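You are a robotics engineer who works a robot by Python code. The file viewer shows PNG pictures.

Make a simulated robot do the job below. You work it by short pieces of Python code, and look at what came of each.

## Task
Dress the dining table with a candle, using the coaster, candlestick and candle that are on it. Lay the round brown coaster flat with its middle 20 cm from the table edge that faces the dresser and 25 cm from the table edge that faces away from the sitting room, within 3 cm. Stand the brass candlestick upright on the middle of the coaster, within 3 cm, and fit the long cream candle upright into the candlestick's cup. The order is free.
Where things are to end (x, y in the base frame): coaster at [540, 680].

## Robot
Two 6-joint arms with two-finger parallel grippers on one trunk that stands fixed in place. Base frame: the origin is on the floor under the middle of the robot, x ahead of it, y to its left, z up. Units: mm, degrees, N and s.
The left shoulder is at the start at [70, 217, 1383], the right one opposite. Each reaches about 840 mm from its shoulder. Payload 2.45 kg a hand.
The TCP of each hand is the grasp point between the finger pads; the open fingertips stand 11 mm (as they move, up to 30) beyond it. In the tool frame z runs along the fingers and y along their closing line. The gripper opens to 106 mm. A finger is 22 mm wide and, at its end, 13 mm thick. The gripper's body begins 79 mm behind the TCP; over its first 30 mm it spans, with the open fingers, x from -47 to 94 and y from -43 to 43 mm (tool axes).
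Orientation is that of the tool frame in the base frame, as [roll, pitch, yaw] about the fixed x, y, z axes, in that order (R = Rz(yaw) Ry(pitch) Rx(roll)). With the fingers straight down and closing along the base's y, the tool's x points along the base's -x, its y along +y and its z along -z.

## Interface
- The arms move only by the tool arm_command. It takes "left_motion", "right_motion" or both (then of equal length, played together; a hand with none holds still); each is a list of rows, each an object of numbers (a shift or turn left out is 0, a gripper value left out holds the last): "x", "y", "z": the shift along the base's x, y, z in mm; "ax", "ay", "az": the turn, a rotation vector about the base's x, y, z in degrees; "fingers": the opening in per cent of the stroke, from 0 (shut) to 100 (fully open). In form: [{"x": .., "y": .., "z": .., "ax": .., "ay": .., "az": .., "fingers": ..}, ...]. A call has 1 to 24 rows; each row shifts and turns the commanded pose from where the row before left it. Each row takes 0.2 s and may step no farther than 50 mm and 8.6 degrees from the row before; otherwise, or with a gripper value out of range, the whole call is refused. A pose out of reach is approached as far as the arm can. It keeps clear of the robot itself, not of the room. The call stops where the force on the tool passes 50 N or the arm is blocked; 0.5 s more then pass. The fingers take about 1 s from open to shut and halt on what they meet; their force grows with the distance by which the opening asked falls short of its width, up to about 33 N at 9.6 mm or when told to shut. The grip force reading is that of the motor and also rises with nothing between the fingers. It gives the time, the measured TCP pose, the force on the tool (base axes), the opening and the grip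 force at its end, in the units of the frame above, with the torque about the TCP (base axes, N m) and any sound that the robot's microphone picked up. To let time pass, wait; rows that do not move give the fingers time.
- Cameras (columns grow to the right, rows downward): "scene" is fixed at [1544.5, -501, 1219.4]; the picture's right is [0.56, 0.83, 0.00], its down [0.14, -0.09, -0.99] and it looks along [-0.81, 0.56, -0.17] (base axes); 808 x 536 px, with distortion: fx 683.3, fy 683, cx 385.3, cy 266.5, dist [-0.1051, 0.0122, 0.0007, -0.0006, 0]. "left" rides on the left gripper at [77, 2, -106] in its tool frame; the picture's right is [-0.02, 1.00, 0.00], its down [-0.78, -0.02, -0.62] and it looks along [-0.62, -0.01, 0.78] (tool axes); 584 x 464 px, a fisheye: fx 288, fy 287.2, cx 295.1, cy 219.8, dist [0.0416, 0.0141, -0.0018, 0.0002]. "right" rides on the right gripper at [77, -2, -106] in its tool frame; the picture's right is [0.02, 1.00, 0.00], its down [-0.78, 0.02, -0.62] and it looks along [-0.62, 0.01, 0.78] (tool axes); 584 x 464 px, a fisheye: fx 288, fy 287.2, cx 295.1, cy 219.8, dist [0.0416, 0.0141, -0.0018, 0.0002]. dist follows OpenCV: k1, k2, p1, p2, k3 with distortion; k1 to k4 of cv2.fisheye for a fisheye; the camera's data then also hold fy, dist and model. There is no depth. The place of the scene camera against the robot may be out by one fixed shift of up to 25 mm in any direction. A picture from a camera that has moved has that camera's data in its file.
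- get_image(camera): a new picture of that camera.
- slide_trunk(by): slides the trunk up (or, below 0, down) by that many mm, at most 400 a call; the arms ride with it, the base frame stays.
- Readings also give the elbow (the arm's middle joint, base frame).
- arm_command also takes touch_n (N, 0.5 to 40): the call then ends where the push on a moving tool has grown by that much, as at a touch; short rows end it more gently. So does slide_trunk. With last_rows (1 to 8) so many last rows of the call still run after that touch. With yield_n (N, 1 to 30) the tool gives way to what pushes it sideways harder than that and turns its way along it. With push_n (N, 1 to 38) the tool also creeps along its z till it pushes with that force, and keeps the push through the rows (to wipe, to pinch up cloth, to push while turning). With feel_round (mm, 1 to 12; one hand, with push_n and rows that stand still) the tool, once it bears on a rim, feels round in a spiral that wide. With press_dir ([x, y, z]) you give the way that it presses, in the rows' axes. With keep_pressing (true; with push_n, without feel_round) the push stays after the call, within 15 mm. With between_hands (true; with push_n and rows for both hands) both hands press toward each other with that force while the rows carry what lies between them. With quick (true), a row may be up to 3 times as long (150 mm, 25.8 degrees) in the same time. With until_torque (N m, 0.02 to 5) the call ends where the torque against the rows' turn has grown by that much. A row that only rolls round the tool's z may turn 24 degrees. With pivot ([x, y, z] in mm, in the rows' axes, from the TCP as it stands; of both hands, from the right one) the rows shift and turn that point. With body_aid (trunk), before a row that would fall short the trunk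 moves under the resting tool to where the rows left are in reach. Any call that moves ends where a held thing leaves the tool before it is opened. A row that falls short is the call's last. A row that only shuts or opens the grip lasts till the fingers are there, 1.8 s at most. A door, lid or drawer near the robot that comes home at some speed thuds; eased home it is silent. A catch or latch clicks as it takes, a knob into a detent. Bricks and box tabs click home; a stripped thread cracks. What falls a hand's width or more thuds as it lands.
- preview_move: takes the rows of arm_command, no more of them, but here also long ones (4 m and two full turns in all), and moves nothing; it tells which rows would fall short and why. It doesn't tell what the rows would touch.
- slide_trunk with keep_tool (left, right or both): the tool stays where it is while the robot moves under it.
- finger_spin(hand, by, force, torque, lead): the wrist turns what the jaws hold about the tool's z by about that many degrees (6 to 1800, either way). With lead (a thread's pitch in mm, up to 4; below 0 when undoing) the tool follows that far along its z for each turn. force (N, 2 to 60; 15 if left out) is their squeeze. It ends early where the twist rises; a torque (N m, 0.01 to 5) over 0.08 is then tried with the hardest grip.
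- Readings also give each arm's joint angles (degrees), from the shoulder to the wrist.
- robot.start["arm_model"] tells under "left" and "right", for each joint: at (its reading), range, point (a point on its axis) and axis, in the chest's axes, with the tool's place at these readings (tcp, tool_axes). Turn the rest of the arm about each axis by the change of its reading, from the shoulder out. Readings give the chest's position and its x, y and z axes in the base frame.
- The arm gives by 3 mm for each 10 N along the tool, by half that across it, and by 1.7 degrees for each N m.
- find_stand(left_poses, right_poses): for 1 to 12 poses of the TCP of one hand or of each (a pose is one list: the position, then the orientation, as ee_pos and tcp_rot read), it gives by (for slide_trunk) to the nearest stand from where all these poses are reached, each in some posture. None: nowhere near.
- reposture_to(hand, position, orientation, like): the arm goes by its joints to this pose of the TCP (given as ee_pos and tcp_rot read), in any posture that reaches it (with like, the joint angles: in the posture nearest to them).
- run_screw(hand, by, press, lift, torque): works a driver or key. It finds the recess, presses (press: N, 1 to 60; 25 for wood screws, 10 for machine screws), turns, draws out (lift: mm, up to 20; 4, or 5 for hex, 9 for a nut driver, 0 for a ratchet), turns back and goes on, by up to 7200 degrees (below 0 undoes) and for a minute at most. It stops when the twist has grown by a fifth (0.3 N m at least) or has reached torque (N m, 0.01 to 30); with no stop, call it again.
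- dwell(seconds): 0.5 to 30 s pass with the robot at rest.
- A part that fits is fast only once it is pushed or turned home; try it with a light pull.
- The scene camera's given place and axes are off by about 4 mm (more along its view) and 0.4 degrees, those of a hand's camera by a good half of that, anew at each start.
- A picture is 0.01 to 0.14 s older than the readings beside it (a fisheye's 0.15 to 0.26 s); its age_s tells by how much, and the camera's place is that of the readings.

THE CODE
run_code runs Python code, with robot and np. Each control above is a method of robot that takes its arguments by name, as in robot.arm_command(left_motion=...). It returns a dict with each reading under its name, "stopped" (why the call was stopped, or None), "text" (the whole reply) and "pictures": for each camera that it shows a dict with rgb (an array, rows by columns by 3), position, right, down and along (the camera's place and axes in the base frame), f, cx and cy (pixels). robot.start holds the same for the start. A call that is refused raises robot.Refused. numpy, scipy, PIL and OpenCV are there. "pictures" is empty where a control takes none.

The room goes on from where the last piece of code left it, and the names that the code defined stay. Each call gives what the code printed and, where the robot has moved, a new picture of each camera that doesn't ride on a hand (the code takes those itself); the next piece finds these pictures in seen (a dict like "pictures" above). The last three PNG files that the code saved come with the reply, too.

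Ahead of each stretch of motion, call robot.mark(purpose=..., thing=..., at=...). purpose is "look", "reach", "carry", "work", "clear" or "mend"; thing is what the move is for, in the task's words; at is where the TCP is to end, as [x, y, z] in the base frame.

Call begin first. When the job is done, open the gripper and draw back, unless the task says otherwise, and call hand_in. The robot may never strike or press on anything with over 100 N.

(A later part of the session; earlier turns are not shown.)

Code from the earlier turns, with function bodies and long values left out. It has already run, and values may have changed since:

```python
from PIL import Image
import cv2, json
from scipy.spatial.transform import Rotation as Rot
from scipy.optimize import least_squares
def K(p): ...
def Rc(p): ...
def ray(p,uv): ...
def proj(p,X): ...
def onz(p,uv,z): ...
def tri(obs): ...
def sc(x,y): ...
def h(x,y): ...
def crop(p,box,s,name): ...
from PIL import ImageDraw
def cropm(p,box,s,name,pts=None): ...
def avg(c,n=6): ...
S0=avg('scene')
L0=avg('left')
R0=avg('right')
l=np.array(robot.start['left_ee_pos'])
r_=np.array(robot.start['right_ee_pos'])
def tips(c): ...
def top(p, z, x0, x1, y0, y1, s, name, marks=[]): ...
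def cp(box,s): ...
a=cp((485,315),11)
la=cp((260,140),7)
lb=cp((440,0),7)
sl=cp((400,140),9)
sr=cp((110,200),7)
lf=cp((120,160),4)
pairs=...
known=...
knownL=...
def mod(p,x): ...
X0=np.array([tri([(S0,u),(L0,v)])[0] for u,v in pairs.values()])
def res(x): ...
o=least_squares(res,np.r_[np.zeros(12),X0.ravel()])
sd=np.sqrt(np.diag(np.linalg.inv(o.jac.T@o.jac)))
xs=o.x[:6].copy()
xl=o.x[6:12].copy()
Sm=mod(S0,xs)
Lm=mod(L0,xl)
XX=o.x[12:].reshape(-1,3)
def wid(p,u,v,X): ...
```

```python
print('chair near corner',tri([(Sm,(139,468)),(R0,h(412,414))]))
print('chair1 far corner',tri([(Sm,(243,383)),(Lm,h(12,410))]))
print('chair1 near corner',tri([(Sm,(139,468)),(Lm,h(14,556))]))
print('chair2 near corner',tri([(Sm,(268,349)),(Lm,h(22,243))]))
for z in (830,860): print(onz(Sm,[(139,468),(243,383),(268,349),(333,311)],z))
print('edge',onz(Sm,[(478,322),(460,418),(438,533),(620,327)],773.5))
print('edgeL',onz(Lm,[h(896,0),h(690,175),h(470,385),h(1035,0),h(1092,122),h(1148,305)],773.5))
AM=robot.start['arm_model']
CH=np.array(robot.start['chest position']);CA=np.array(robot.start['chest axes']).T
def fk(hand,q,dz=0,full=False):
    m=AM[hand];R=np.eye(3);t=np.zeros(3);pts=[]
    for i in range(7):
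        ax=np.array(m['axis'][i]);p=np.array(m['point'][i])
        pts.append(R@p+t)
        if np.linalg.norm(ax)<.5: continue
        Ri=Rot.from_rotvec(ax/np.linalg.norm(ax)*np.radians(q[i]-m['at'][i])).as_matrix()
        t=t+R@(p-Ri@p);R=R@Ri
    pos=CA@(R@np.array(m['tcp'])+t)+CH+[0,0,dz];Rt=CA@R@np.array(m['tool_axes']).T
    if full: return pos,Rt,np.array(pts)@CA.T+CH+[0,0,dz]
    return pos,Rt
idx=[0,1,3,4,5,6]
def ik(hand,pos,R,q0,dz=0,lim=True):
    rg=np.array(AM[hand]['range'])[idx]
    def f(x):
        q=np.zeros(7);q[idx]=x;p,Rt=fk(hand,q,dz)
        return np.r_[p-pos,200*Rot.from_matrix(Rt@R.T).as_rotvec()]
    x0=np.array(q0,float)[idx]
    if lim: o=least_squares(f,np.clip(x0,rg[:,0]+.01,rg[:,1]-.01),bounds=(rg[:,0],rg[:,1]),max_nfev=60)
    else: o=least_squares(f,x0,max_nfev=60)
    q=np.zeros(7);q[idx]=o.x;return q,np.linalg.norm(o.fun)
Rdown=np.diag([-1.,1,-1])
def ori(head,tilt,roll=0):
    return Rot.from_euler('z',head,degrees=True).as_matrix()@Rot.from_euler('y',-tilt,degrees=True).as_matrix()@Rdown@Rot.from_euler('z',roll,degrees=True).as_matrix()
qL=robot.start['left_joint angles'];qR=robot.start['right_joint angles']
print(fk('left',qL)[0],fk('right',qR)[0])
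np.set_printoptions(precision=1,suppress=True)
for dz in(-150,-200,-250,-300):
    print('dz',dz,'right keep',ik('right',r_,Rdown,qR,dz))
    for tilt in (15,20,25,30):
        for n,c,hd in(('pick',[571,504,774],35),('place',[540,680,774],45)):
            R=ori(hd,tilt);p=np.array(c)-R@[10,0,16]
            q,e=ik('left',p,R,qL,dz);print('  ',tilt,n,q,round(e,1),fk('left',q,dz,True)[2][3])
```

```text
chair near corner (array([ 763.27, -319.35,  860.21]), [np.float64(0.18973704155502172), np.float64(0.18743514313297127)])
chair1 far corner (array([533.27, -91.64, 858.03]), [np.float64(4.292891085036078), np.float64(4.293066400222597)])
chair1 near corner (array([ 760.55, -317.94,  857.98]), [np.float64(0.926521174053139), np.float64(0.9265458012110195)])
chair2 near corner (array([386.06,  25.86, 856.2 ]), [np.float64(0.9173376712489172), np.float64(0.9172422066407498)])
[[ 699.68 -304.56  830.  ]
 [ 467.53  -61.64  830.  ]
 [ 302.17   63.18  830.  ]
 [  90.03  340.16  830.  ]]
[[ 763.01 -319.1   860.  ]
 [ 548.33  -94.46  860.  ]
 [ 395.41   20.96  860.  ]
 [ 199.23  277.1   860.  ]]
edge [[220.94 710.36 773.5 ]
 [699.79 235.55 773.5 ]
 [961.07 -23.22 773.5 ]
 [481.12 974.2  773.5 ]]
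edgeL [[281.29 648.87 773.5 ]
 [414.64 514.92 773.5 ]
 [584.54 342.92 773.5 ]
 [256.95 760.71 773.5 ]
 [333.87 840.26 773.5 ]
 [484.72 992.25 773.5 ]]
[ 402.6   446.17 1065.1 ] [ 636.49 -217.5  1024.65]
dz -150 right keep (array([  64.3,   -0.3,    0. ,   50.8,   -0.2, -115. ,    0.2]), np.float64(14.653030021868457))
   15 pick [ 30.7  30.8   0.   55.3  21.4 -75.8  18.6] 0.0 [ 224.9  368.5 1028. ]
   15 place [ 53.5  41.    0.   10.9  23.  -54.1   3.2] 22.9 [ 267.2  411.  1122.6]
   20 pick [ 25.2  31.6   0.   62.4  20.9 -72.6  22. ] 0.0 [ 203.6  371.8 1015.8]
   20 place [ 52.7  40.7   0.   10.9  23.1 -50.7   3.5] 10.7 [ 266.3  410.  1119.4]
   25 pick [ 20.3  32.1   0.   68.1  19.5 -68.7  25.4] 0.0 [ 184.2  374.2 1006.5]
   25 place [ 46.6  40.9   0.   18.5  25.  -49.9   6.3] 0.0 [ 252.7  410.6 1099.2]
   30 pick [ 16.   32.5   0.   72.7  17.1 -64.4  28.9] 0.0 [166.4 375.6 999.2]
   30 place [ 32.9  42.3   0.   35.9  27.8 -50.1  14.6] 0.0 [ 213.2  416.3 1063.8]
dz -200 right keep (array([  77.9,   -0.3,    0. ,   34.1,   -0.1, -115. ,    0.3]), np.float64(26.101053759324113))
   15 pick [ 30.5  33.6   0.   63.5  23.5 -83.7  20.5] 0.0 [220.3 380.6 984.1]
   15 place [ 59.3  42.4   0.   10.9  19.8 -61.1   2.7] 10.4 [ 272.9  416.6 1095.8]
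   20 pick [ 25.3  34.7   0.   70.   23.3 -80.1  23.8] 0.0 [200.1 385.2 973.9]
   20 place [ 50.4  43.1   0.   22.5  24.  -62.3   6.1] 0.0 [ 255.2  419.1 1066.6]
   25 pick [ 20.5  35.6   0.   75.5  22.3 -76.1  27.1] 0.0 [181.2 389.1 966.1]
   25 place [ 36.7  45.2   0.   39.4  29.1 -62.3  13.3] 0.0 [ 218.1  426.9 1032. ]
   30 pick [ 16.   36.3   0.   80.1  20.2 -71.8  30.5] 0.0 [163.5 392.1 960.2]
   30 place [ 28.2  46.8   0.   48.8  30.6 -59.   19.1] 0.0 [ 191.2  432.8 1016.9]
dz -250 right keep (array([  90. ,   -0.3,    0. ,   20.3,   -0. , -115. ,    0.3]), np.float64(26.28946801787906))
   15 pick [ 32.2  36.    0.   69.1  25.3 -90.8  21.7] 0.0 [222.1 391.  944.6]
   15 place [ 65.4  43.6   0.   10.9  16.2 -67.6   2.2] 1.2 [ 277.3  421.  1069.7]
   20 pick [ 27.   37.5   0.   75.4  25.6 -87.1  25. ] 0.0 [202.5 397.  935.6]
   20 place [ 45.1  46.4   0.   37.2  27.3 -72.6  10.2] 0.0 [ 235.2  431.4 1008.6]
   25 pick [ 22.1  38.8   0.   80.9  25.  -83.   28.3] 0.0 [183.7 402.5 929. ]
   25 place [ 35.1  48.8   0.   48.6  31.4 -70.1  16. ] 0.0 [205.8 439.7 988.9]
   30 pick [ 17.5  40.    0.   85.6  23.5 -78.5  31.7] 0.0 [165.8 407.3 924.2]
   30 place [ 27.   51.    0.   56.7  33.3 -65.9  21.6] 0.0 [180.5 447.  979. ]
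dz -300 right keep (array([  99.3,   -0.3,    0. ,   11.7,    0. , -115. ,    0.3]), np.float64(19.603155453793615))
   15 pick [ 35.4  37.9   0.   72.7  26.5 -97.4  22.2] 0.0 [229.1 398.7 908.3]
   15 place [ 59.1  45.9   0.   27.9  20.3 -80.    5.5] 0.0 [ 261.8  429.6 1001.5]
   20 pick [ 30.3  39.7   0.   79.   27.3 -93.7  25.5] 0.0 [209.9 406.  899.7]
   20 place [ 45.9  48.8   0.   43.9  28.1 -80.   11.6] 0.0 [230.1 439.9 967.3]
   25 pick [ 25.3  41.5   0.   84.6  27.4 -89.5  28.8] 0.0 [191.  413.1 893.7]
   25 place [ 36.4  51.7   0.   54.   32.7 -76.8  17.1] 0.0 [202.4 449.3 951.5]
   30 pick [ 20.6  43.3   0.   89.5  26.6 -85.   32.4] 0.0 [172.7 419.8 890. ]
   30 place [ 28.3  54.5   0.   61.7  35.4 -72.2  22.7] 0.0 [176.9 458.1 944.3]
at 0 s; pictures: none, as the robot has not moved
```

```python
CH=np.array(robot.start['chest position'])+[4.9,2.7,3.0]
def allik(pos,R,dz,n=12):
    rng=np.random.default_rng(0);rg=np.array(AM['left']['range']);out=[]
    for i in range(n):
        q0=rng.uniform(rg[:,0],rg[:,1]);q0[:4]=[rng.uniform(-20,60),rng.uniform(20,80),0,rng.uniform(40,110)]
        q,e=ik('left',pos,R,q0,dz)
        if e<.5 and not any(np.abs(q-o).max()<2 for o in out): out.append(q)
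    return out
dz=-200
for dzz in(-80,-100,-120): print('right',dzz,ik('right',r_,Rdown,qR,dzz))
for tilt in(25,35,45,60):
    print('stick',tilt,allik([708,454,888],ori(22,tilt),dz),allik([540,680,892],ori(45,tilt),dz))
for al in(0,15,25):
    print('candle pick',al,allik([408,740,803],ori(17,al),dz),allik([408,740,803],ori(17,al,180),dz))
    for hd in(-30,-10,10,30,45,60,80,100):
        print('    ins',hd,'camtop',allik([540,680,1020],ori(hd,90-al,180),dz),'camunder',allik([540,680,1020],ori(hd,90-al,0),dz))
```

```text
right -80 (array([  53.5,   -0. ,    0. ,   58.3,   -0. , -111.9,    0. ]), np.float64(1.3163992394744538e-13))
right -100 (array([  55.1,   -0. ,    0. ,   59.1,   -0. , -114.2,    0. ]), np.float64(4.575537511922534e-13))
right -120 (array([  57.6,   -0. ,    0. ,   57.8,   -0. , -115. ,    0. ]), np.float64(6.04846395933577))
stick 25 [array([ 53.9,  21.8,   0. ,  46.3,  10. , -77. ,   6.8])] [array([ 32.8,  53. ,   0. ,  57.3,  35. , -76.9,  19.2]), array([ -59.9,  127. ,    0. ,   57.3,  -39.9,   31.6, -158.5])]
stick 35 [array([ 43.2,  23.1,   0. ,  60.8,  11. , -71.2,  10.7])] [array([-52.9, 121.8,   0. ,  69.3, 102.5, -21.6,  52.4]), array([ 18.8,  58.2,   0. ,  69.3,  37.4, -66.2,  29.9]), array([ -52.9,  121.8,    0. ,   69.3,  -77.4,   21.6, -127.6])]
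stick 45 [array([ 34.8,  24. ,   0. ,  69.8,   9.6, -62.3,  14.8])] [array([-49.9, 117.5,   0. ,  77.2,  54.7, -21.2,  94.8]), array([  7.2,  62.5,   0. ,  77.2,  33.1, -55. ,  42.6]), array([   7.2,   62.5,    0. ,   77.2, -146.9,   55. , -137.4])]
stick 60 [array([ 25.1,  24.2,   0. ,  76.4,   2.4, -45.5,  22.6])] [array([ -4.3,  64.1,   0. ,  83.2,  11.8, -42.9,  66. ])]
candle pick 0 [] []
    ins -30 camtop [] camunder []
    ins -10 camtop [array([  -4.7,   73.9,    0. ,   52. ,    2.3,   49. , -108.2]), array([ -61.7,  106.1,    0. ,   52. , -104.6,  -65.6,   47.7])] camunder [array([-4.7, 73.9,  0. , 52. ,  2.3, 49. , 71.8])]
    ins 10 camtop [] camunder []
    ins 30 camtop [] camunder []
    ins 45 camtop [array([-24.1,  85.6,   0. ,  93.3, 154.6,  52.7, 120.5]), array([-24.2,  85.7,   0. ,  93.3, -25.4, -52.8, -59.4])] camunder [array([-24.3,  85.9,   0. ,  93.3, 154.6,  52.8, -59.3]), array([-24.4,  86. ,   0. ,  93.3, -25.3, -52.9, 120.9])]
    ins 60 camtop [array([  1.9,  57.1,   0. ,  90.2, -31.8, -60.2, -92.3])] camunder [array([  1.8,  57.1,   0. ,  90.3, -31.8, -60.2,  87.7])]
    ins 80 camtop [array([  21.6,   38.5,    0. ,   77.1,  -50.2,  -72.2, -101.9])] camunder [array([ 21.6,  38.5,   0. ,  77.2, -50.1, -72.3,  78. ])]
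    ins 100 camtop [array([ 42.3,  28.2,   0. ,  50.9, -68.6, -82.6, -96.5])] camunder [array([ 42.3,  28.2,   0. ,  50.9, -68.5, -82.6,  83.5])]
candle pick 15 [array([ 17.9,  63.6,   0. ,  39.9,  66.4, -69.4, -28.6])] [array([ 17.8,  63.6,   0. ,  40. ,  66.5, -69.4, 151.5])]
    ins -30 camtop [] camunder []
    ins -10 camtop [] camunder []
    ins 10 camtop [] camunder []
    ins 30 camtop [] camunder []
    ins 45 camtop [] camunder []
    ins 60 camtop [array([   3.9,   64.4,    0. ,   93. ,   -6.2,  -65.3, -103.1])] camunder [array([  3.9,  64.5,   0. ,  93. ,  -6.2, -65.3,  76.9])]
    ins 80 camtop [array([  25.1,   42.2,    0. ,   80.5,  -30.6,  -79.4, -112. ])] camunder [array([ 25.1,  42.2,   0. ,  80.6, -30.5, -79.4,  68. ])]
    ins 100 camtop [array([  44.4,   30.7,    0. ,   56.6,  -51.7,  -87.3, -105.5])] camunder [array([ 44.4,  30.7,   0. ,  56.6, -51.7, -87.3,  74.4])]
candle pick 25 [array([ -6.5,  72.4,   0. ,  52.1,  90.9, -51.1, -25.6]), array([ -6.4,  72.4,   0. ,  52.1, -89.1,  51.1, 154.3])] [array([ -6.6,  72.4,   0. ,  52.2,  91. , -51. , 154.4]), array([ -6.5,  72.4,   0. ,  52.1, -89.1,  51. , -25.6])]
    ins -30 camtop [] camunder []
    ins -10 camtop [] camunder []
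    ins 10 camtop [] camunder []
    ins 30 camtop [] camunder []
    ins 45 camtop [] camunder []
    ins 60 camtop [array([   8.6,   66.3,    0. ,   91.6,    7.9,  -69. , -111.7])] camunder [array([  8.6,  66.3,   0. ,  91.6,   7.9, -69. ,  68.3]), array([ -31.3,  113.7,    0. ,   91.6, -147.8,   54. ,  -67.5])]
    ins 80 camtop [array([  29.1,   44.3,    0. ,   79.9,  -19.2,  -84.3, -117. ])] camunder [array([ 29.1,  44.3,   0. ,  79.9, -19.2, -84.3,  63. ])]
    ins 100 camtop [array([  47.2,   32.7,    0. ,   57.5,  -41.2,  -90.9, -109.7])] camunder [array([ 47.2,  32.7,   0. ,  57.5, -41.2, -90.9,  70.3])]
at 0 s; pictures: none, as the robot has not moved
```

```python
from scipy.spatial.transform import Slerp
ST={'r':robot.start}
def cur():
    r=ST['r'];return np.array(r['left_ee_pos']),Rot.from_euler('xyz',r['left_tcp_rot'],degrees=True).as_matrix()
def show(r,full=False):
    ST['r']=r
    if full: print(r['text'])
    else: print({k:r[k] for k in r if k in('stopped','time') or (k.startswith('left') and k!='left_elbow') or 'sound' in k or 'heard' in k})
def plan(wps,R1=None,f0=None,f1=None,vmax=40,wmax=7.5,rs=(0,1),fs=(0,1),nmin=2,start=None,rad=30):
    p0,R0_=cur() if start is None else start
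    if R1 is None:R1=R0_
    pts=[p0]+[np.array(w,float) for w in wps]
    path=[pts[0]]
    for i in range(1,len(pts)-1):
        a,b,c=pts[i-1:i+2];la=np.linalg.norm(a-b);lc=np.linalg.norm(c-b)
        A=b+(a-b)/la*min(rad,la*.5);C=b+(c-b)/lc*min(rad,lc*.5)
        path+=[(1-t)**2*A+2*t*(1-t)*b+t*t*C for t in np.linspace(0,1,12)]
    path=np.array(path+[pts[-1]]);s=np.r_[0,np.cumsum(np.linalg.norm(np.diff(path,axis=0),axis=1)+1e-9)];s/=s[-1]
    rv=Rot.from_matrix(R1@R0_.T).as_rotvec(degrees=True)
    for n in range(nmin,80):
        t=(np.arange(n)+.5);ramp=min(2.5,n/2)
        v=np.minimum(1,np.minimum(t,n-t)/ramp);u=np.r_[0,np.cumsum(v)]/v.sum()
        pp=np.array([np.interp(u,s,path[:,k]) for k in range(3)]).T
        ur=np.clip((u-rs[0])/(rs[1]-rs[0]),0,1)
        dp=np.diff(pp,axis=0);dr=np.diff(ur)[:,None]*rv
        if np.linalg.norm(dp,axis=1).max()<=vmax and np.linalg.norm(dr,axis=1).max()<=wmax:break
    rows=[]
    for i in range(n):
        row=dict(zip(('x','y','z','ax','ay','az'),[round(float(x),3) for x in np.r_[dp[i],dr[i]]]))
        if f1 is not None: row['fingers']=round(float(f0+(f1-f0)*np.clip((u[i+1]-fs[0])/(fs[1]-fs[0]),0,1)),2)
        rows.append(row)
    return rows
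def go(rows,full=False,**k):
    r=robot.arm_command(left_motion=rows,**k);show(r,full);return r
def ext(w): 
    d=39-(106-w)/2;return 11+np.sqrt(2500-d*d)-np.sqrt(2500-39**2)
Rc_=ori(38,20)
g=np.array([571,503.5,774])-Rc_@[8,0,16]
pre=g+[0,0,55]
rows=plan([pre+[0,0,200]],Rc_)
print(len(rows),robot.preview_move(left_motion=rows)['text'])
robot.mark(purpose='reach',thing='coaster',at=g.tolist())
r=go(rows,True)
L1=avg('left',4)
```

```text
9 every row is in reach
time: 3.1
left_ee_pos: [569.2, 504.4, 1047.1]
left_tcp_rot: [-180.0, 19.9, -142.0]
left_wrist_force: [-0.5, -0.5, -0.2]
left_torque: [-0.01, -0.01, -0.03]
left_width: 106.0
left_grip_force: 0.1
left_joint angles: [24.6, 38.4, 0.0, 79.3, 25.7, -88.6, 29.9]
left_elbow: [192.1, 401.5, 1183.2]
right_ee_pos: [640.8, -214.6, 1028.0]
right_tcp_rot: [-179.9, 0.0, 180.0]
right_wrist_force: [-1.0, -0.2, -0.2]
right_torque: [0.0, 0.0, -0.03]
right_width: 106.0
right_grip_force: 0.1
right_joint angles: [49.2, 0.0, 0.0, 51.7, -0.1, -100.7, 0.0]
right_elbow: [313.4, -218.9, 1211.8]
left joints allow a turn about the tool's z of: [200.0, -140.0]
trunk travel left (down, up): [-855.0, 85.0]
chest position: [3.7, 0.7, 1387.1]
chest axes: [[1.0, 0.0, -0.0035], [0.0, 1.0, -0.0011], [0.0035, 0.0011, 1.0]]
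at 3 s; pictures: scene
```

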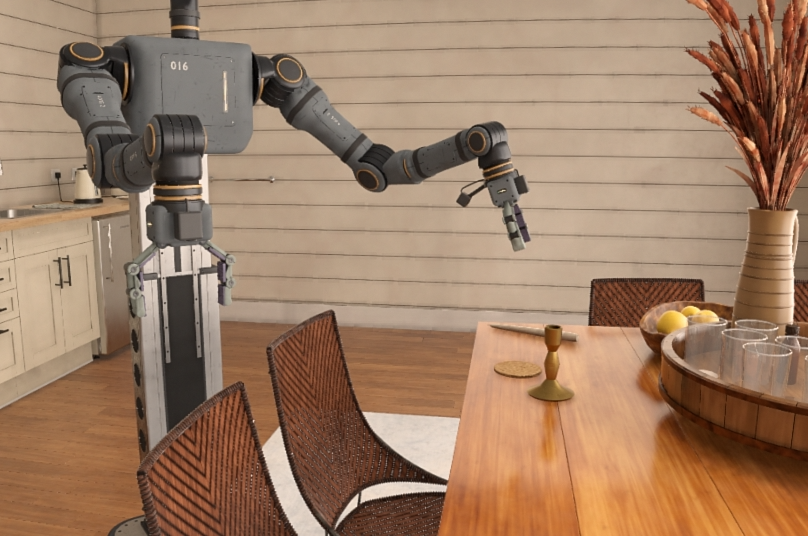

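```python
r=robot.slide_trunk(by=-95,keep_tool='right');show(r,True)
L2=avg('left',4)
if r['right_ee_pos'][2]>1018:
    r=robot.slide_trunk(by=-105);show(r,True)
    L3=avg('left',6)
    crop(L1,(0,0,584,464),2,'a.png');crop(L3,(0,0,584,464),2,'b.png')
```

```text
time: 5.2
left_ee_pos: [569.0, 502.4, 953.0]
left_tcp_rot: [-180.0, 19.9, -142.0]
left_wrist_force: [-0.2, -0.1, 0.0]
left_torque: [0.01, -0.03, -0.01]
left_width: 106.0
left_grip_force: 0.0
left_joint angles: [24.7, 38.4, 0.0, 79.3, 25.8, -88.7, 29.8]
left_elbow: [196.5, 400.8, 1088.1]
right_ee_pos: [640.8, -214.5, 1028.4]
right_tcp_rot: [-179.9, 0.0, 180.0]
right_wrist_force: [-0.6, -0.7, -0.1]
right_torque: [0.03, 0.05, 0.02]
right_width: 106.0
right_grip_force: 0.0
right_joint angles: [54.6, 0.0, 0.0, 59.3, -0.1, -113.8, 0.0]
right_elbow: [330.2, -218.6, 1138.8]
trunk travel left (down, up): [-760.0, 180.0]
chest position: [4.3, 0.6, 1292.7]
chest axes: [[1.0, 0.0, -0.0037], [0.0, 1.0, -0.0011], [0.0037, 0.0011, 1.0]]
time: 7.1
left_ee_pos: [567.0, 502.4, 848.5]
left_tcp_rot: [180.0, 20.1, -141.9]
left_wrist_force: [-0.7, 0.5, 0.2]
left_torque: [-0.02, -0.01, 0.0]
left_width: 106.0
left_grip_force: 0.0
left_joint angles: [24.7, 38.3, 0.0, 79.4, 25.7, -88.7, 29.9]
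left_elbow: [193.5, 403.7, 983.5]
right_ee_pos: [640.3, -215.8, 923.4]
right_tcp_rot: [-179.9, 0.0, 180.0]
right_wrist_force: [-0.4, -0.3, -0.2]
right_torque: [0.01, -0.04, 0.02]
right_width: 106.0
right_grip_force: 0.0
right_joint angles: [54.6, 0.0, 0.0, 59.1, -0.1, -113.7, 0.0]
right_elbow: [331.6, -215.8, 1036.6]
trunk travel left (down, up): [-655.0, 285.0]
chest position: [4.4, 2.7, 1187.1]
chest axes: [[1.0, 0.0, -0.0033], [0.0, 1.0, -0.0009], [0.0033, 0.0009, 1.0]]
at 7 s; pictures: scene, a.png, b.png
```

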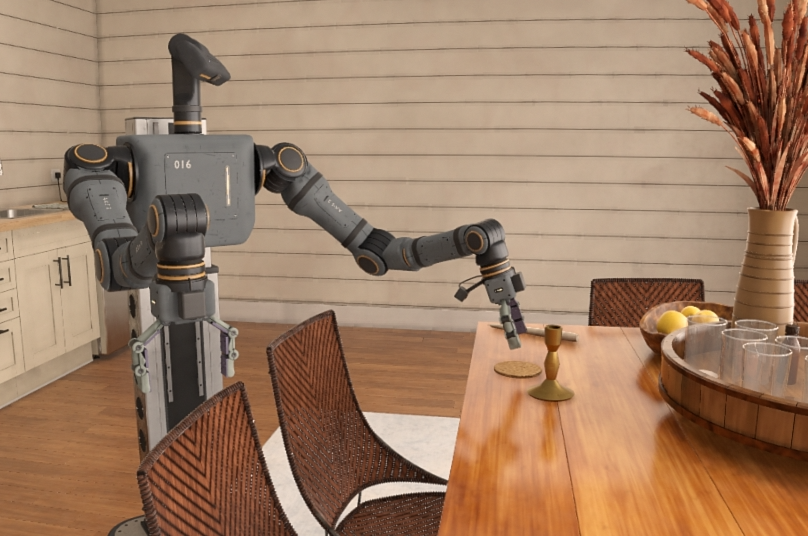

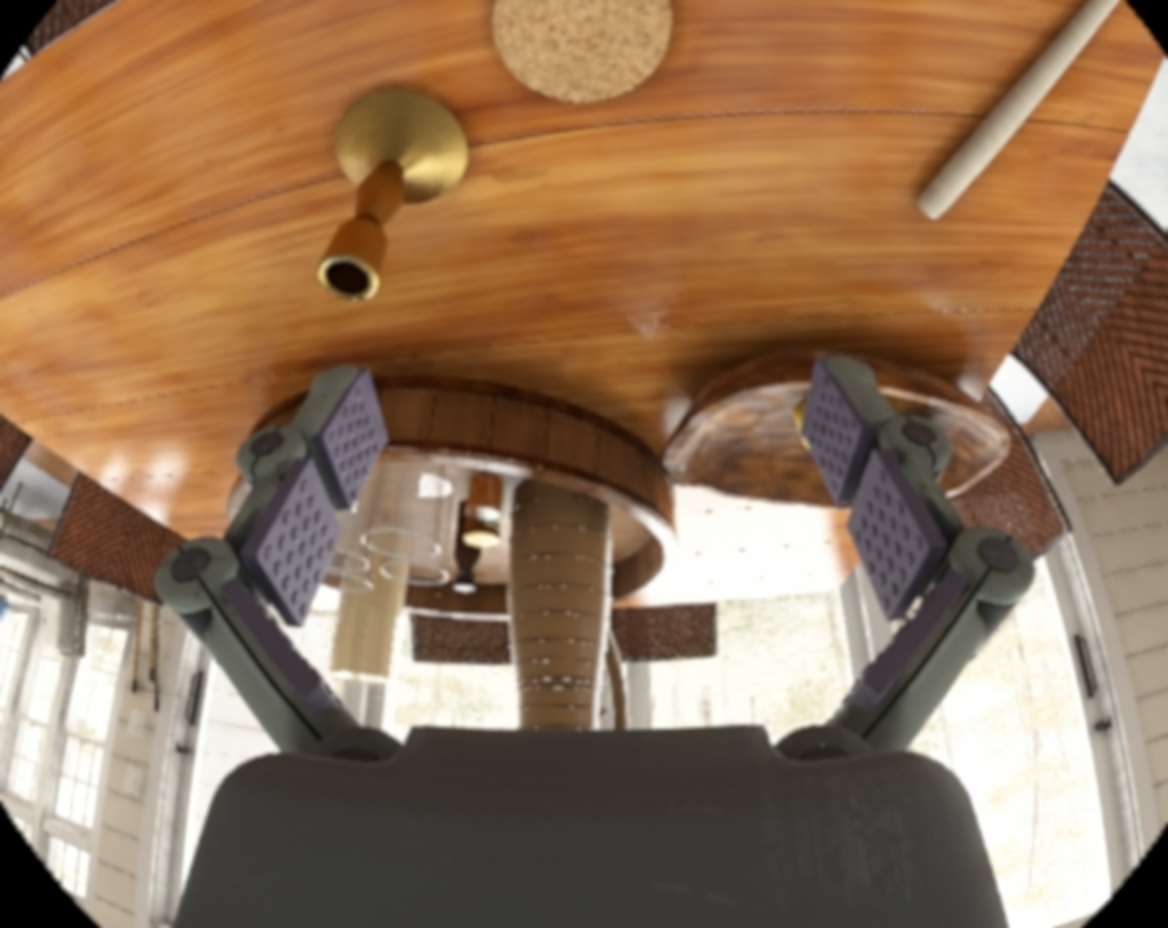

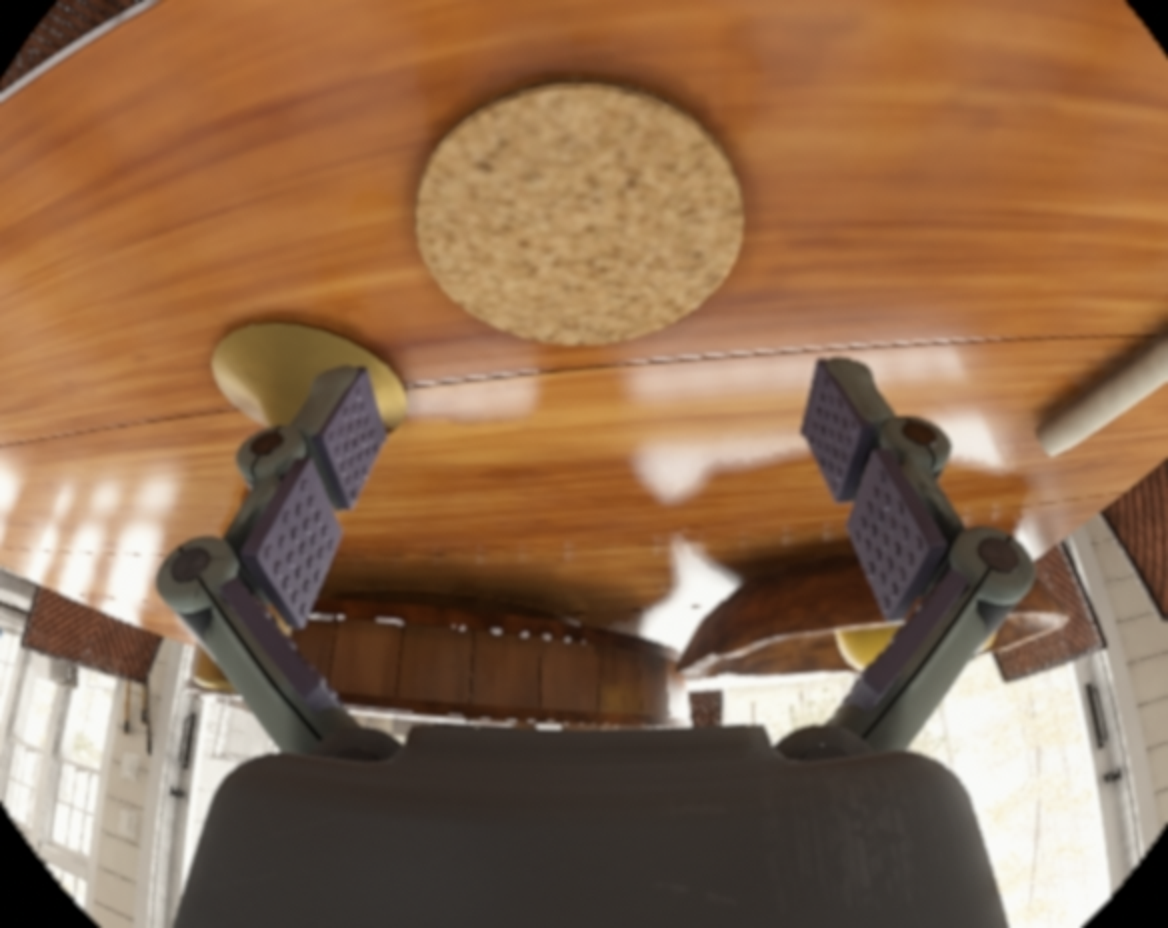

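```python
from scipy.ndimage import map_coordinates, gaussian_filter1d
def circ(c,r,n=72): 
    t=np.linspace(0,2*np.pi,n,endpoint=False);return np.c_[c[0]+r*np.cos(t),c[1]+r*np.sin(t),np.full(n,c[2])]
def edges(p,c,r,chan,sign=-1,w=6,n=72):
    uv=proj(p,circ(c,r,n));tg=np.roll(uv,-1,0)-np.roll(uv,1,0);nr=np.c_[tg[:,1],-tg[:,0]];nr/=np.linalg.norm(nr,axis=1)[:,None]
    nr*=np.sign(((uv-proj(p,c))*nr).sum(1))[:,None]
    im=chan(p['rgb'].astype(float));s=np.arange(-w,w+.01,.1);out=[]
    H,W=im.shape
    for u,m in zip(uv,nr):
        q=u+s[:,None]*m
        if q.min()<1 or q[:,0].max()>W-2 or q[:,1].max()>H-2: continue
        v=gaussian_filter1d(map_coordinates(im,[q[:,1],q[:,0]],order=1),6,order=1)*sign
        k=np.argmax(v)
        if 5<k<len(s)-6: out.append(q[k])
    return np.array(out)
def modc(p,x):
    q=dict(p);R=Rc(p);q['position']=p['position']+R@x[:3]
    R2=R@Rot.from_rotvec(np.radians(x[3:6])).as_matrix()
    q['right'],q['down'],q['along']=R2.T;return q
cork=lambda a:a[...,1]+.5*a[...,2]-.75*a[...,0]
Ls=[L0,L1,L2,L3]
E=[edges(p,[571,503.5,777],50,cork,w=8) for p in Ls]
cupobs=[(L0,la(303,1133)),(L1,h(348.5,276.5))]
def res(x):
    r=[x[4:7]/1.7,x[7:10]/.2]
    for p,e in zip(Ls,E):
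        q=modc(p,x[4:10]);X=onz(q,e,x[2]);d=np.linalg.norm(q['position']-x[:3])
        r.append((np.hypot(*(X[:,:2]-x[:2]).T)-x[3])/(d/288*1.0))
    for Xi,u in knownL: r.append((proj(modc(L0,x[4:10]),Xi)[0]-u)/1.5)
    return np.concatenate(r)
o=least_squares(res,np.r_[571,503.5,777,50,np.zeros(6)],loss='soft_l1')
np.set_printoptions(precision=2,suppress=True)
print(o.x,o.cost,np.sqrt(np.diag(np.linalg.inv(o.jac.T@o.jac))))
xc=o.x[4:10].copy();CO=o.x[:4].copy()
def fitc(X):
    o=least_squares(lambda x:np.hypot(*(X[:,:2]-x[:2]).T)-x[2],np.r_[X[:,:2].mean(0),40],loss='soft_l1',f_scale=.5);return o.x,np.std(o.fun)
for p,e in zip(Ls,E): print(fitc(onz(p,e,CO[2])),fitc(onz(modc(p,xc),e,CO[2])))
cropm(modc(L3,xc),(190,20,400,200),5,'a.png',circ(CO[:3],CO[3]))
crop(L2,(0,0,584,464),2,'b.png')
S3=avg('scene');p,R=cur()
cropm(mod(S3,xs),(470,290,590,410),8,'c.png',[p+R@[x,y,11] for x in(-11,11) for y in(-54.7,54.7)])
```

```text
[573.74 501.88 779.62  50.5    0.68  -0.52  -0.19  -0.23  -0.42   0.02] 31.517792185826725 [0.89 0.62 0.85 0.16 0.6  0.48 0.84 0.09 0.12 0.09]
(array([571.93, 504.65,  50.27]), np.float64(0.3615125882500851)) (array([573.5 , 501.92,  50.37]), np.float64(0.35948406167706487))
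(array([572.02, 502.39,  50.35]), np.float64(0.3277579173074644)) (array([573.62, 501.92,  50.37]), np.float64(0.3261097666820427))
(array([573.2 , 502.87,  50.06]), np.float64(0.215411402855793)) (array([574.31, 502.46,  50.11]), np.float64(0.22344547807847046))
(array([573.07, 502.05,  50.54]), np.float64(0.4538839214502407)) (array([573.68, 501.69,  50.66]), np.float64(0.45359413628916934))
at 7 s; pictures: a.png, b.png, c.png
```

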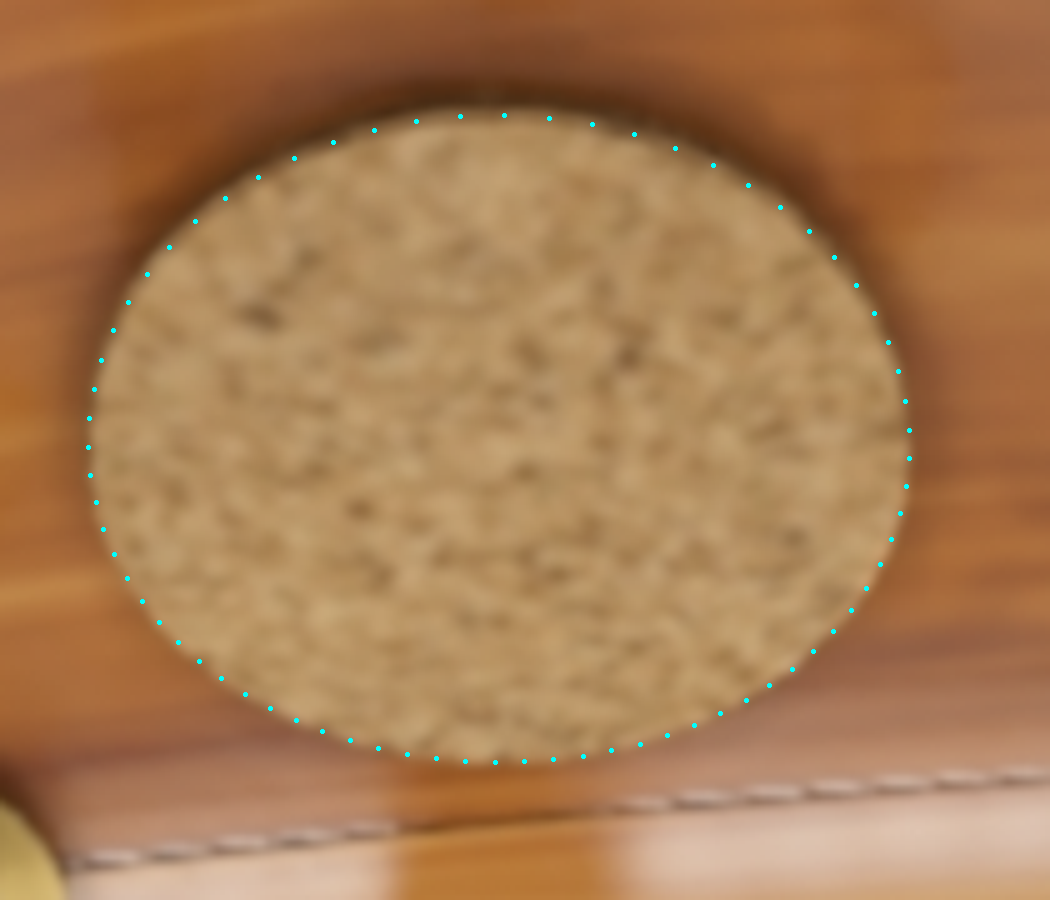

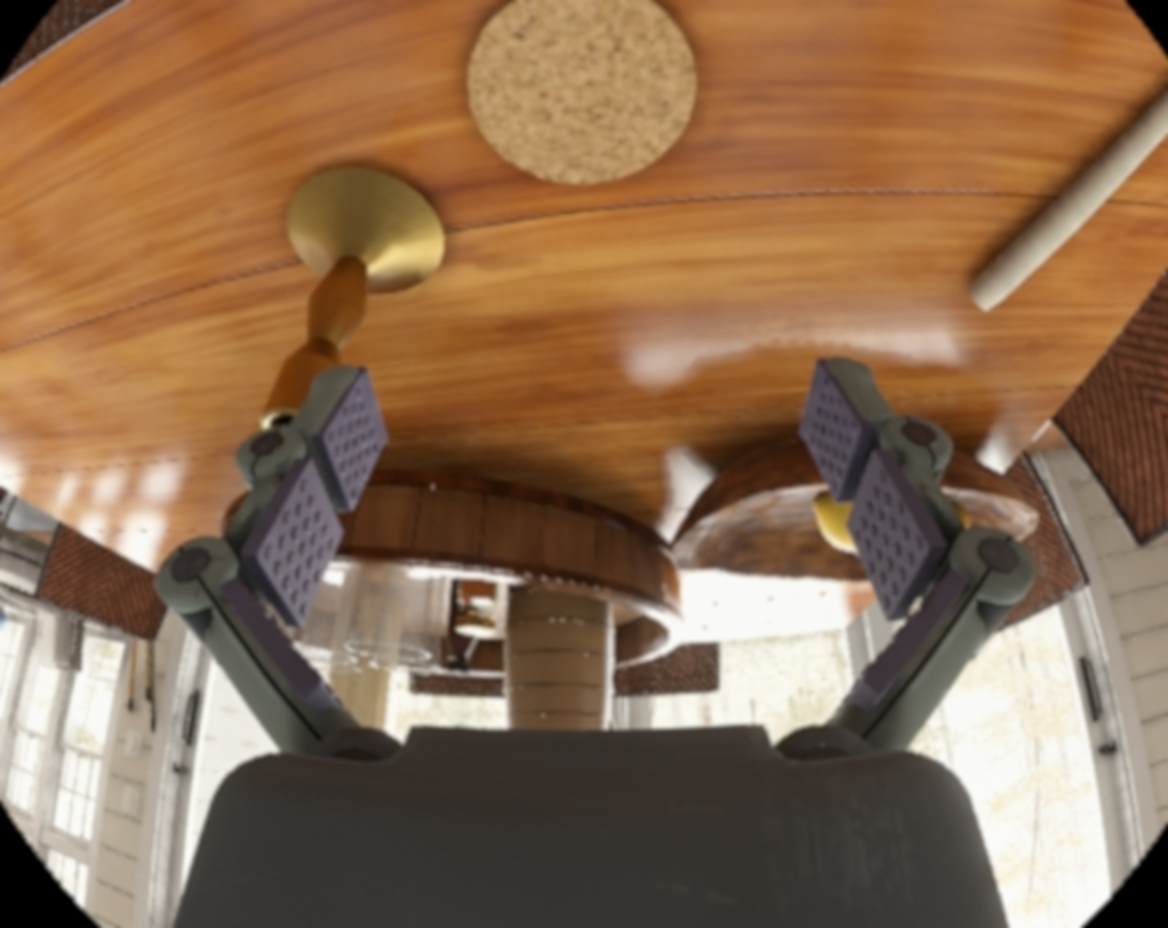

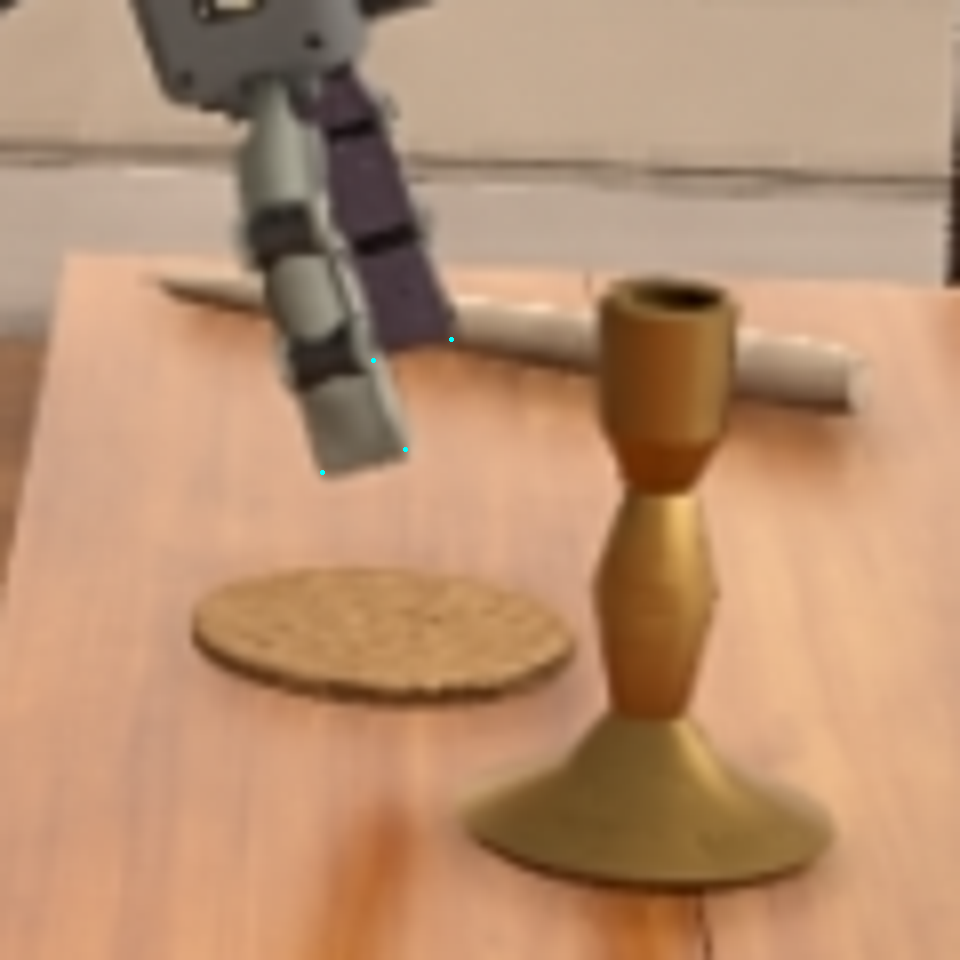

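```python
robot.mark(purpose='reach',thing='coaster',at=[576,503.6,790])
r=go(plan([[576,503.6,798]],Rc_,vmax=20))
L4=avg('left',4)
e=edges(L4,CO[:3],50,cork,w=8);q=modc(L4,xc)
p,R=cur();print('coaster in tool',R.T@(np.r_[fitc(onz(q,e,CO[2]))[0][:2],CO[2]]-p),fitc(onz(q,e,CO[2])))
cropm(q,(130,90,460,290),4,'a.png',circ(CO[:3],CO[3]))
cropm(mod(avg('scene'),xs),(470,300,590,410),8,'c.png')
```

```text
{'stopped': None, 'time': 8.5, 'left_ee_pos': [577.0, 503.6, 797.5], 'left_tcp_rot': [180.0, 20.1, -141.9], 'left_wrist_force': [0.1, 1.2, 1.5], 'left_torque': [-0.05, 0.05, -0.01], 'left_width': 106.0, 'left_grip_force': 0.0, 'left_joint angles': [25.0, 34.2, 0.0, 71.4, 21.8, -81.4, 27.6], "left joints allow a turn about the tool's z of": [200.0, -140.0]}
coaster in tool [ 8.35  0.33 15.98] (array([574.94, 502.41,  51.01]), np.float64(2.6701969336681093))
at 8 s; pictures: scene, a.png, c.png
```

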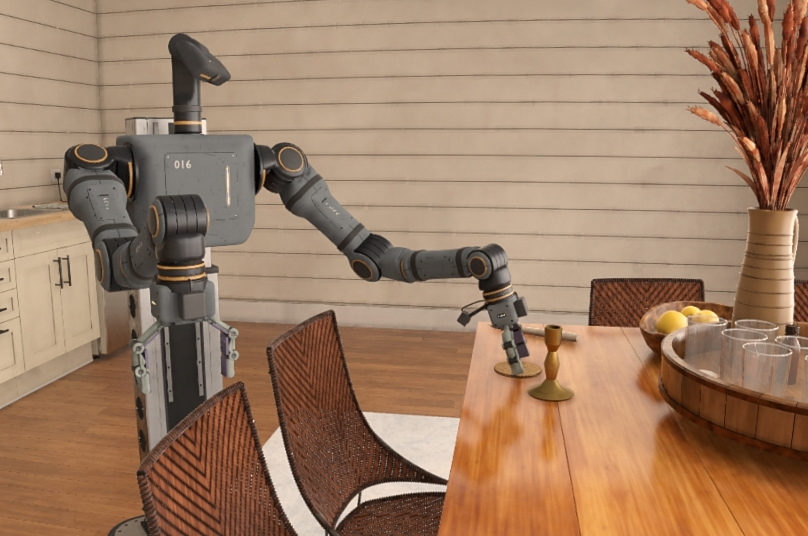

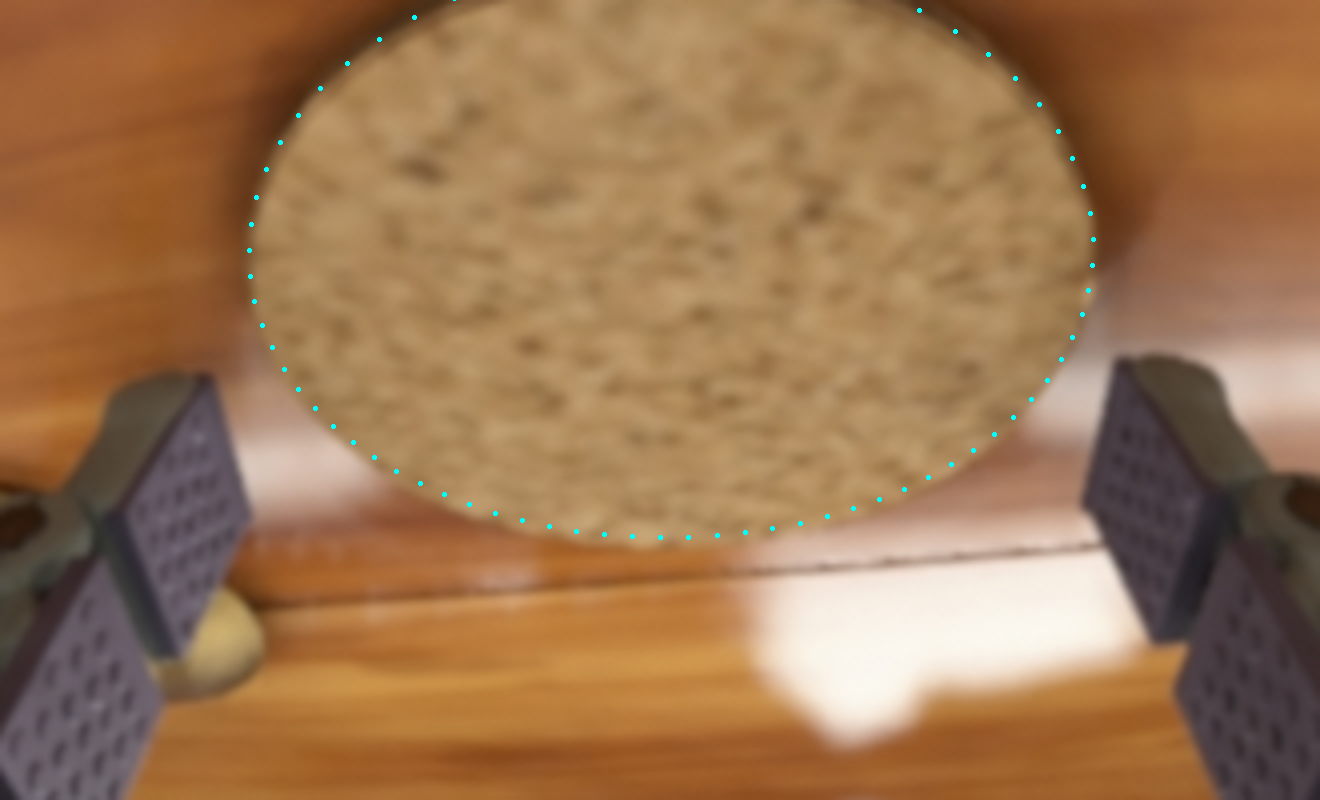

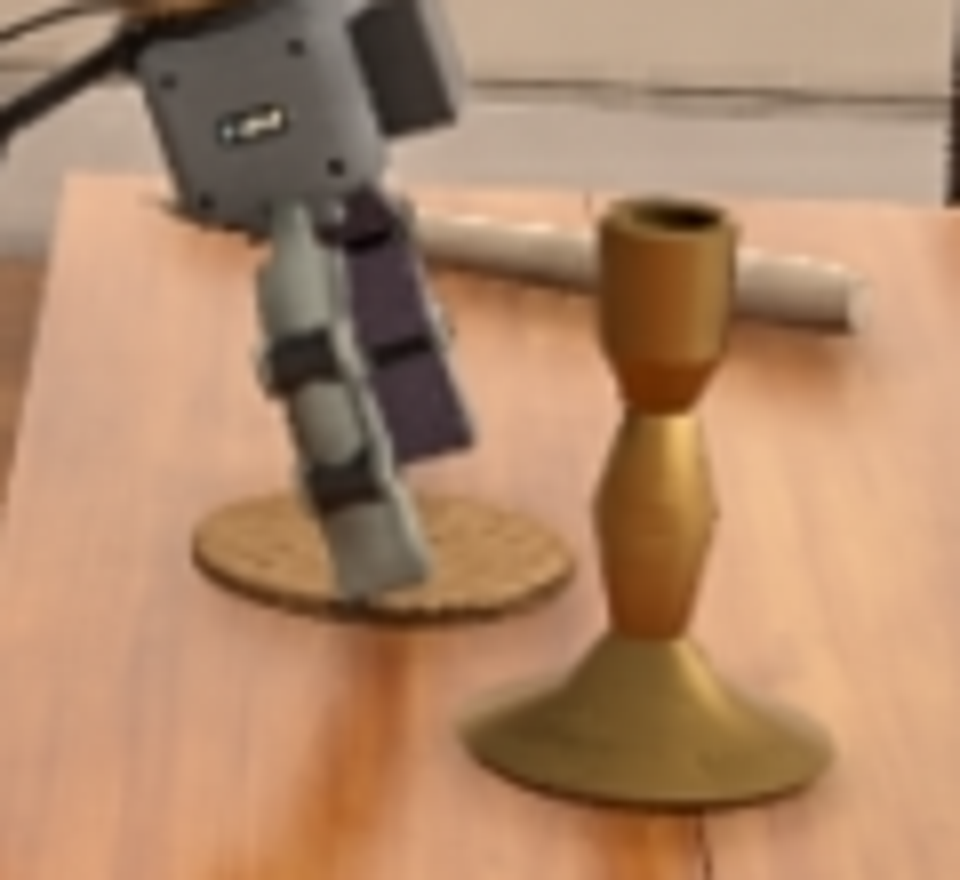

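```python
r=go([{'z':-1.0}]*14,True,touch_n=3)
L5=avg('left',4)
cropm(modc(L5,xc),(130,90,460,290),4,'a.png',circ(CO[:3],CO[3]))
cropm(mod(avg('scene'),xs),(470,300,590,410),8,'c.png')
```

```text
time: 11.5
left_ee_pos: [578.9, 503.8, 789.6]
left_tcp_rot: [180.0, 20.1, -141.9]
left_wrist_force: [0.1, 0.1, 1.0]
left_torque: [0.04, 0.04, -0.03]
left_width: 106.0
left_grip_force: 0.3
left_joint angles: [25.2, 33.4, 0.0, 69.8, 21.1, -80.0, 27.2]
left_elbow: [200.5, 376.0, 968.8]
right_ee_pos: [640.9, -216.1, 921.4]
right_tcp_rot: [-179.9, 0.0, 180.0]
right_wrist_force: [0.6, -0.6, -0.2]
right_torque: [0.0, 0.03, -0.02]
right_width: 106.0
right_grip_force: 0.0
right_joint angles: [54.6, 0.0, 0.0, 59.1, -0.1, -113.6, 0.0]
right_elbow: [331.6, -215.8, 1036.6]
left joints allow a turn about the tool's z of: [190.0, -140.0]
trunk travel left (down, up): [-656.0, 284.0]
chest position: [4.8, 2.8, 1187.0]
chest axes: [[1.0, 0.0, -0.0036], [0.0, 1.0, -0.001], [0.0036, 0.001, 1.0]]
stopped in row 13 (left hand): the force on the tool changed by as much as was asked; the commanded pose now lies on the row's line, as far along as the tool got
at 12 s; pictures: scene, a.png, c.png
```

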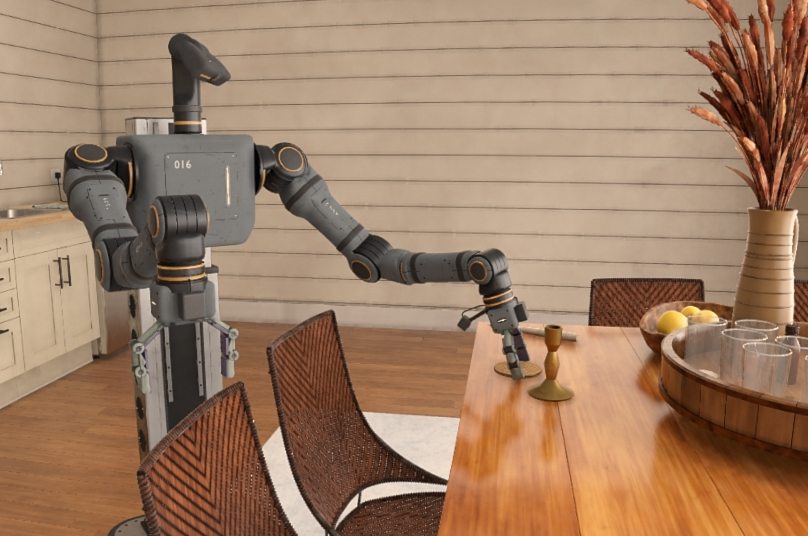

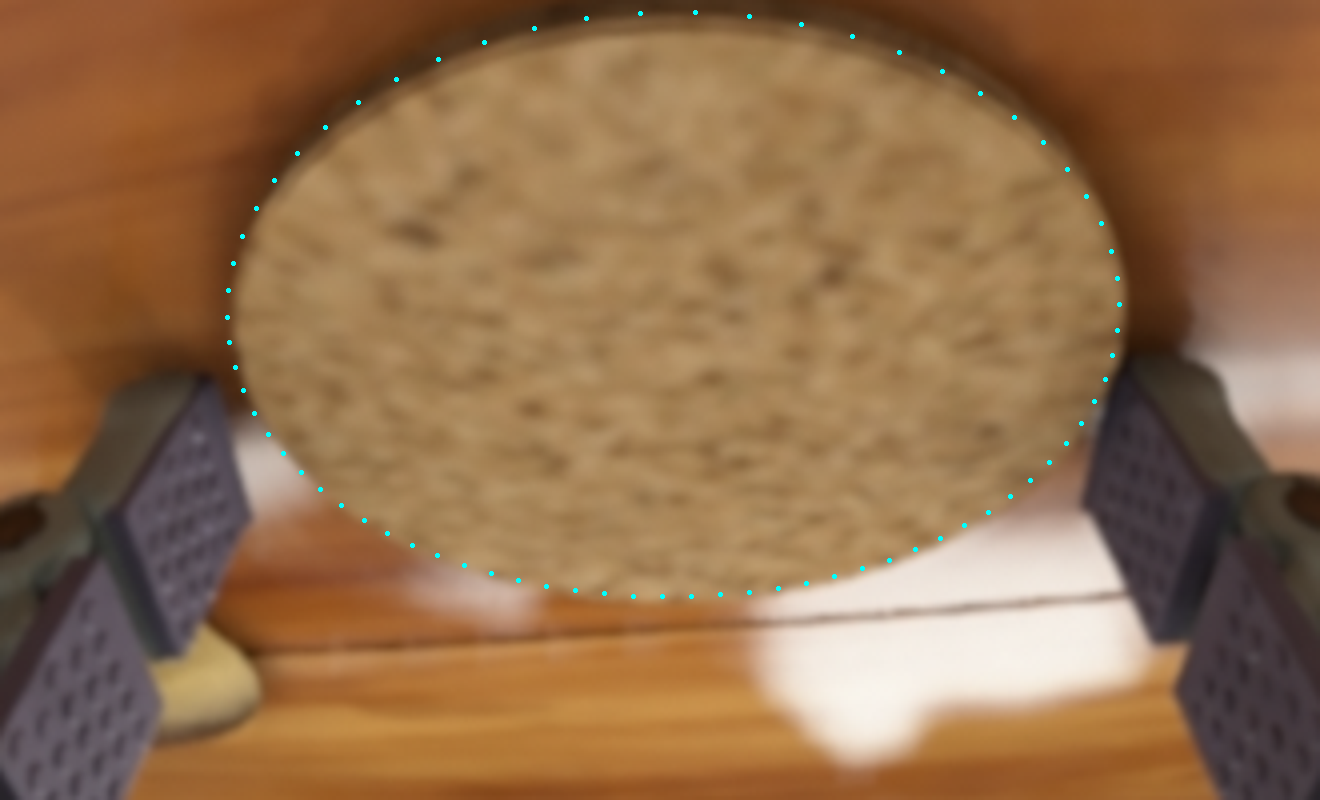

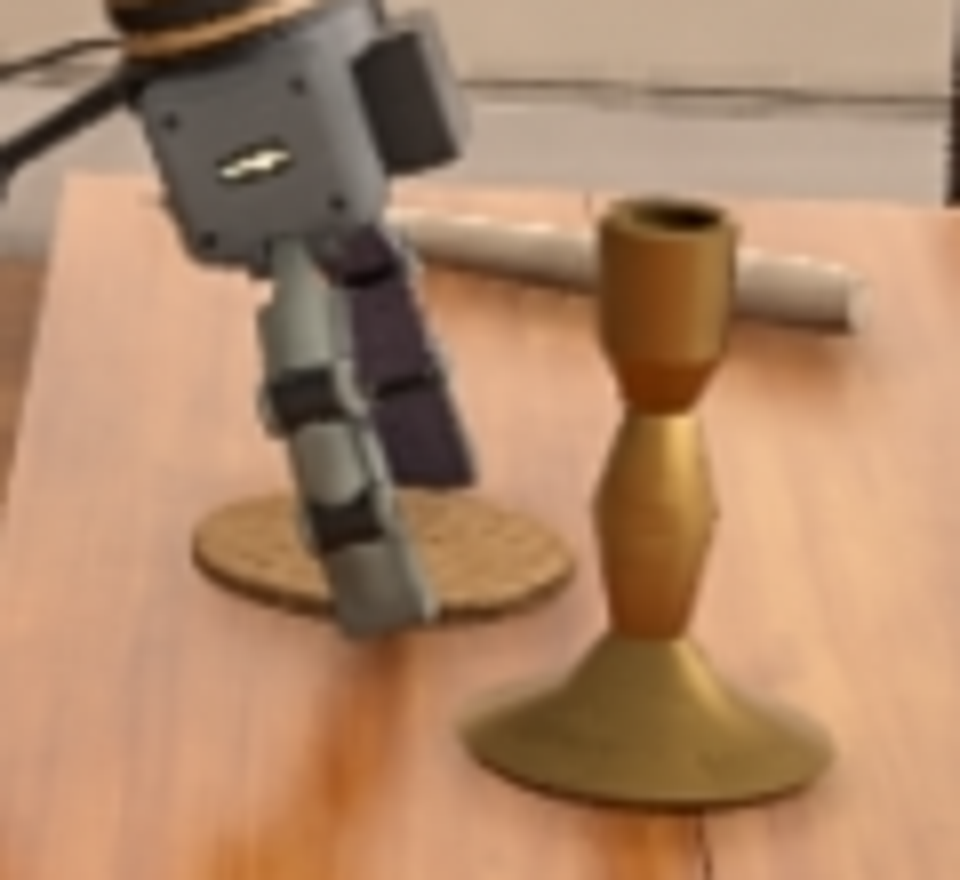

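```python
r=go([{'x':-2,'y':.3,'z':3.0},{'fingers':88},{},{}])
L6=avg('left',4)
cropm(modc(L6,xc),(130,90,460,290),4,'a.png',circ(CO[:3],CO[3]))
cropm(mod(avg('scene'),xs),(470,300,590,410),8,'c.png')
```

```text
{'stopped': None, 'time': 12.9, 'left_ee_pos': [574.8, 503.6, 792.8], 'left_tcp_rot': [180.0, 20.0, -142.0], 'left_wrist_force': [-1.8, -0.8, 2.9], 'left_mean force': [-1.17, -0.22, 2.79], 'left_torque': [-0.03, 0.02, 0.0], 'left_width': 98.9, 'left_grip_force': 16.4, 'left_joint angles': [24.6, 34.1, 0.0, 71.0, 21.9, -80.6, 27.5], "left joints allow a turn about the tool's z of": [200.0, -140.0]}
at 13 s; pictures: scene, a.png, c.png
```

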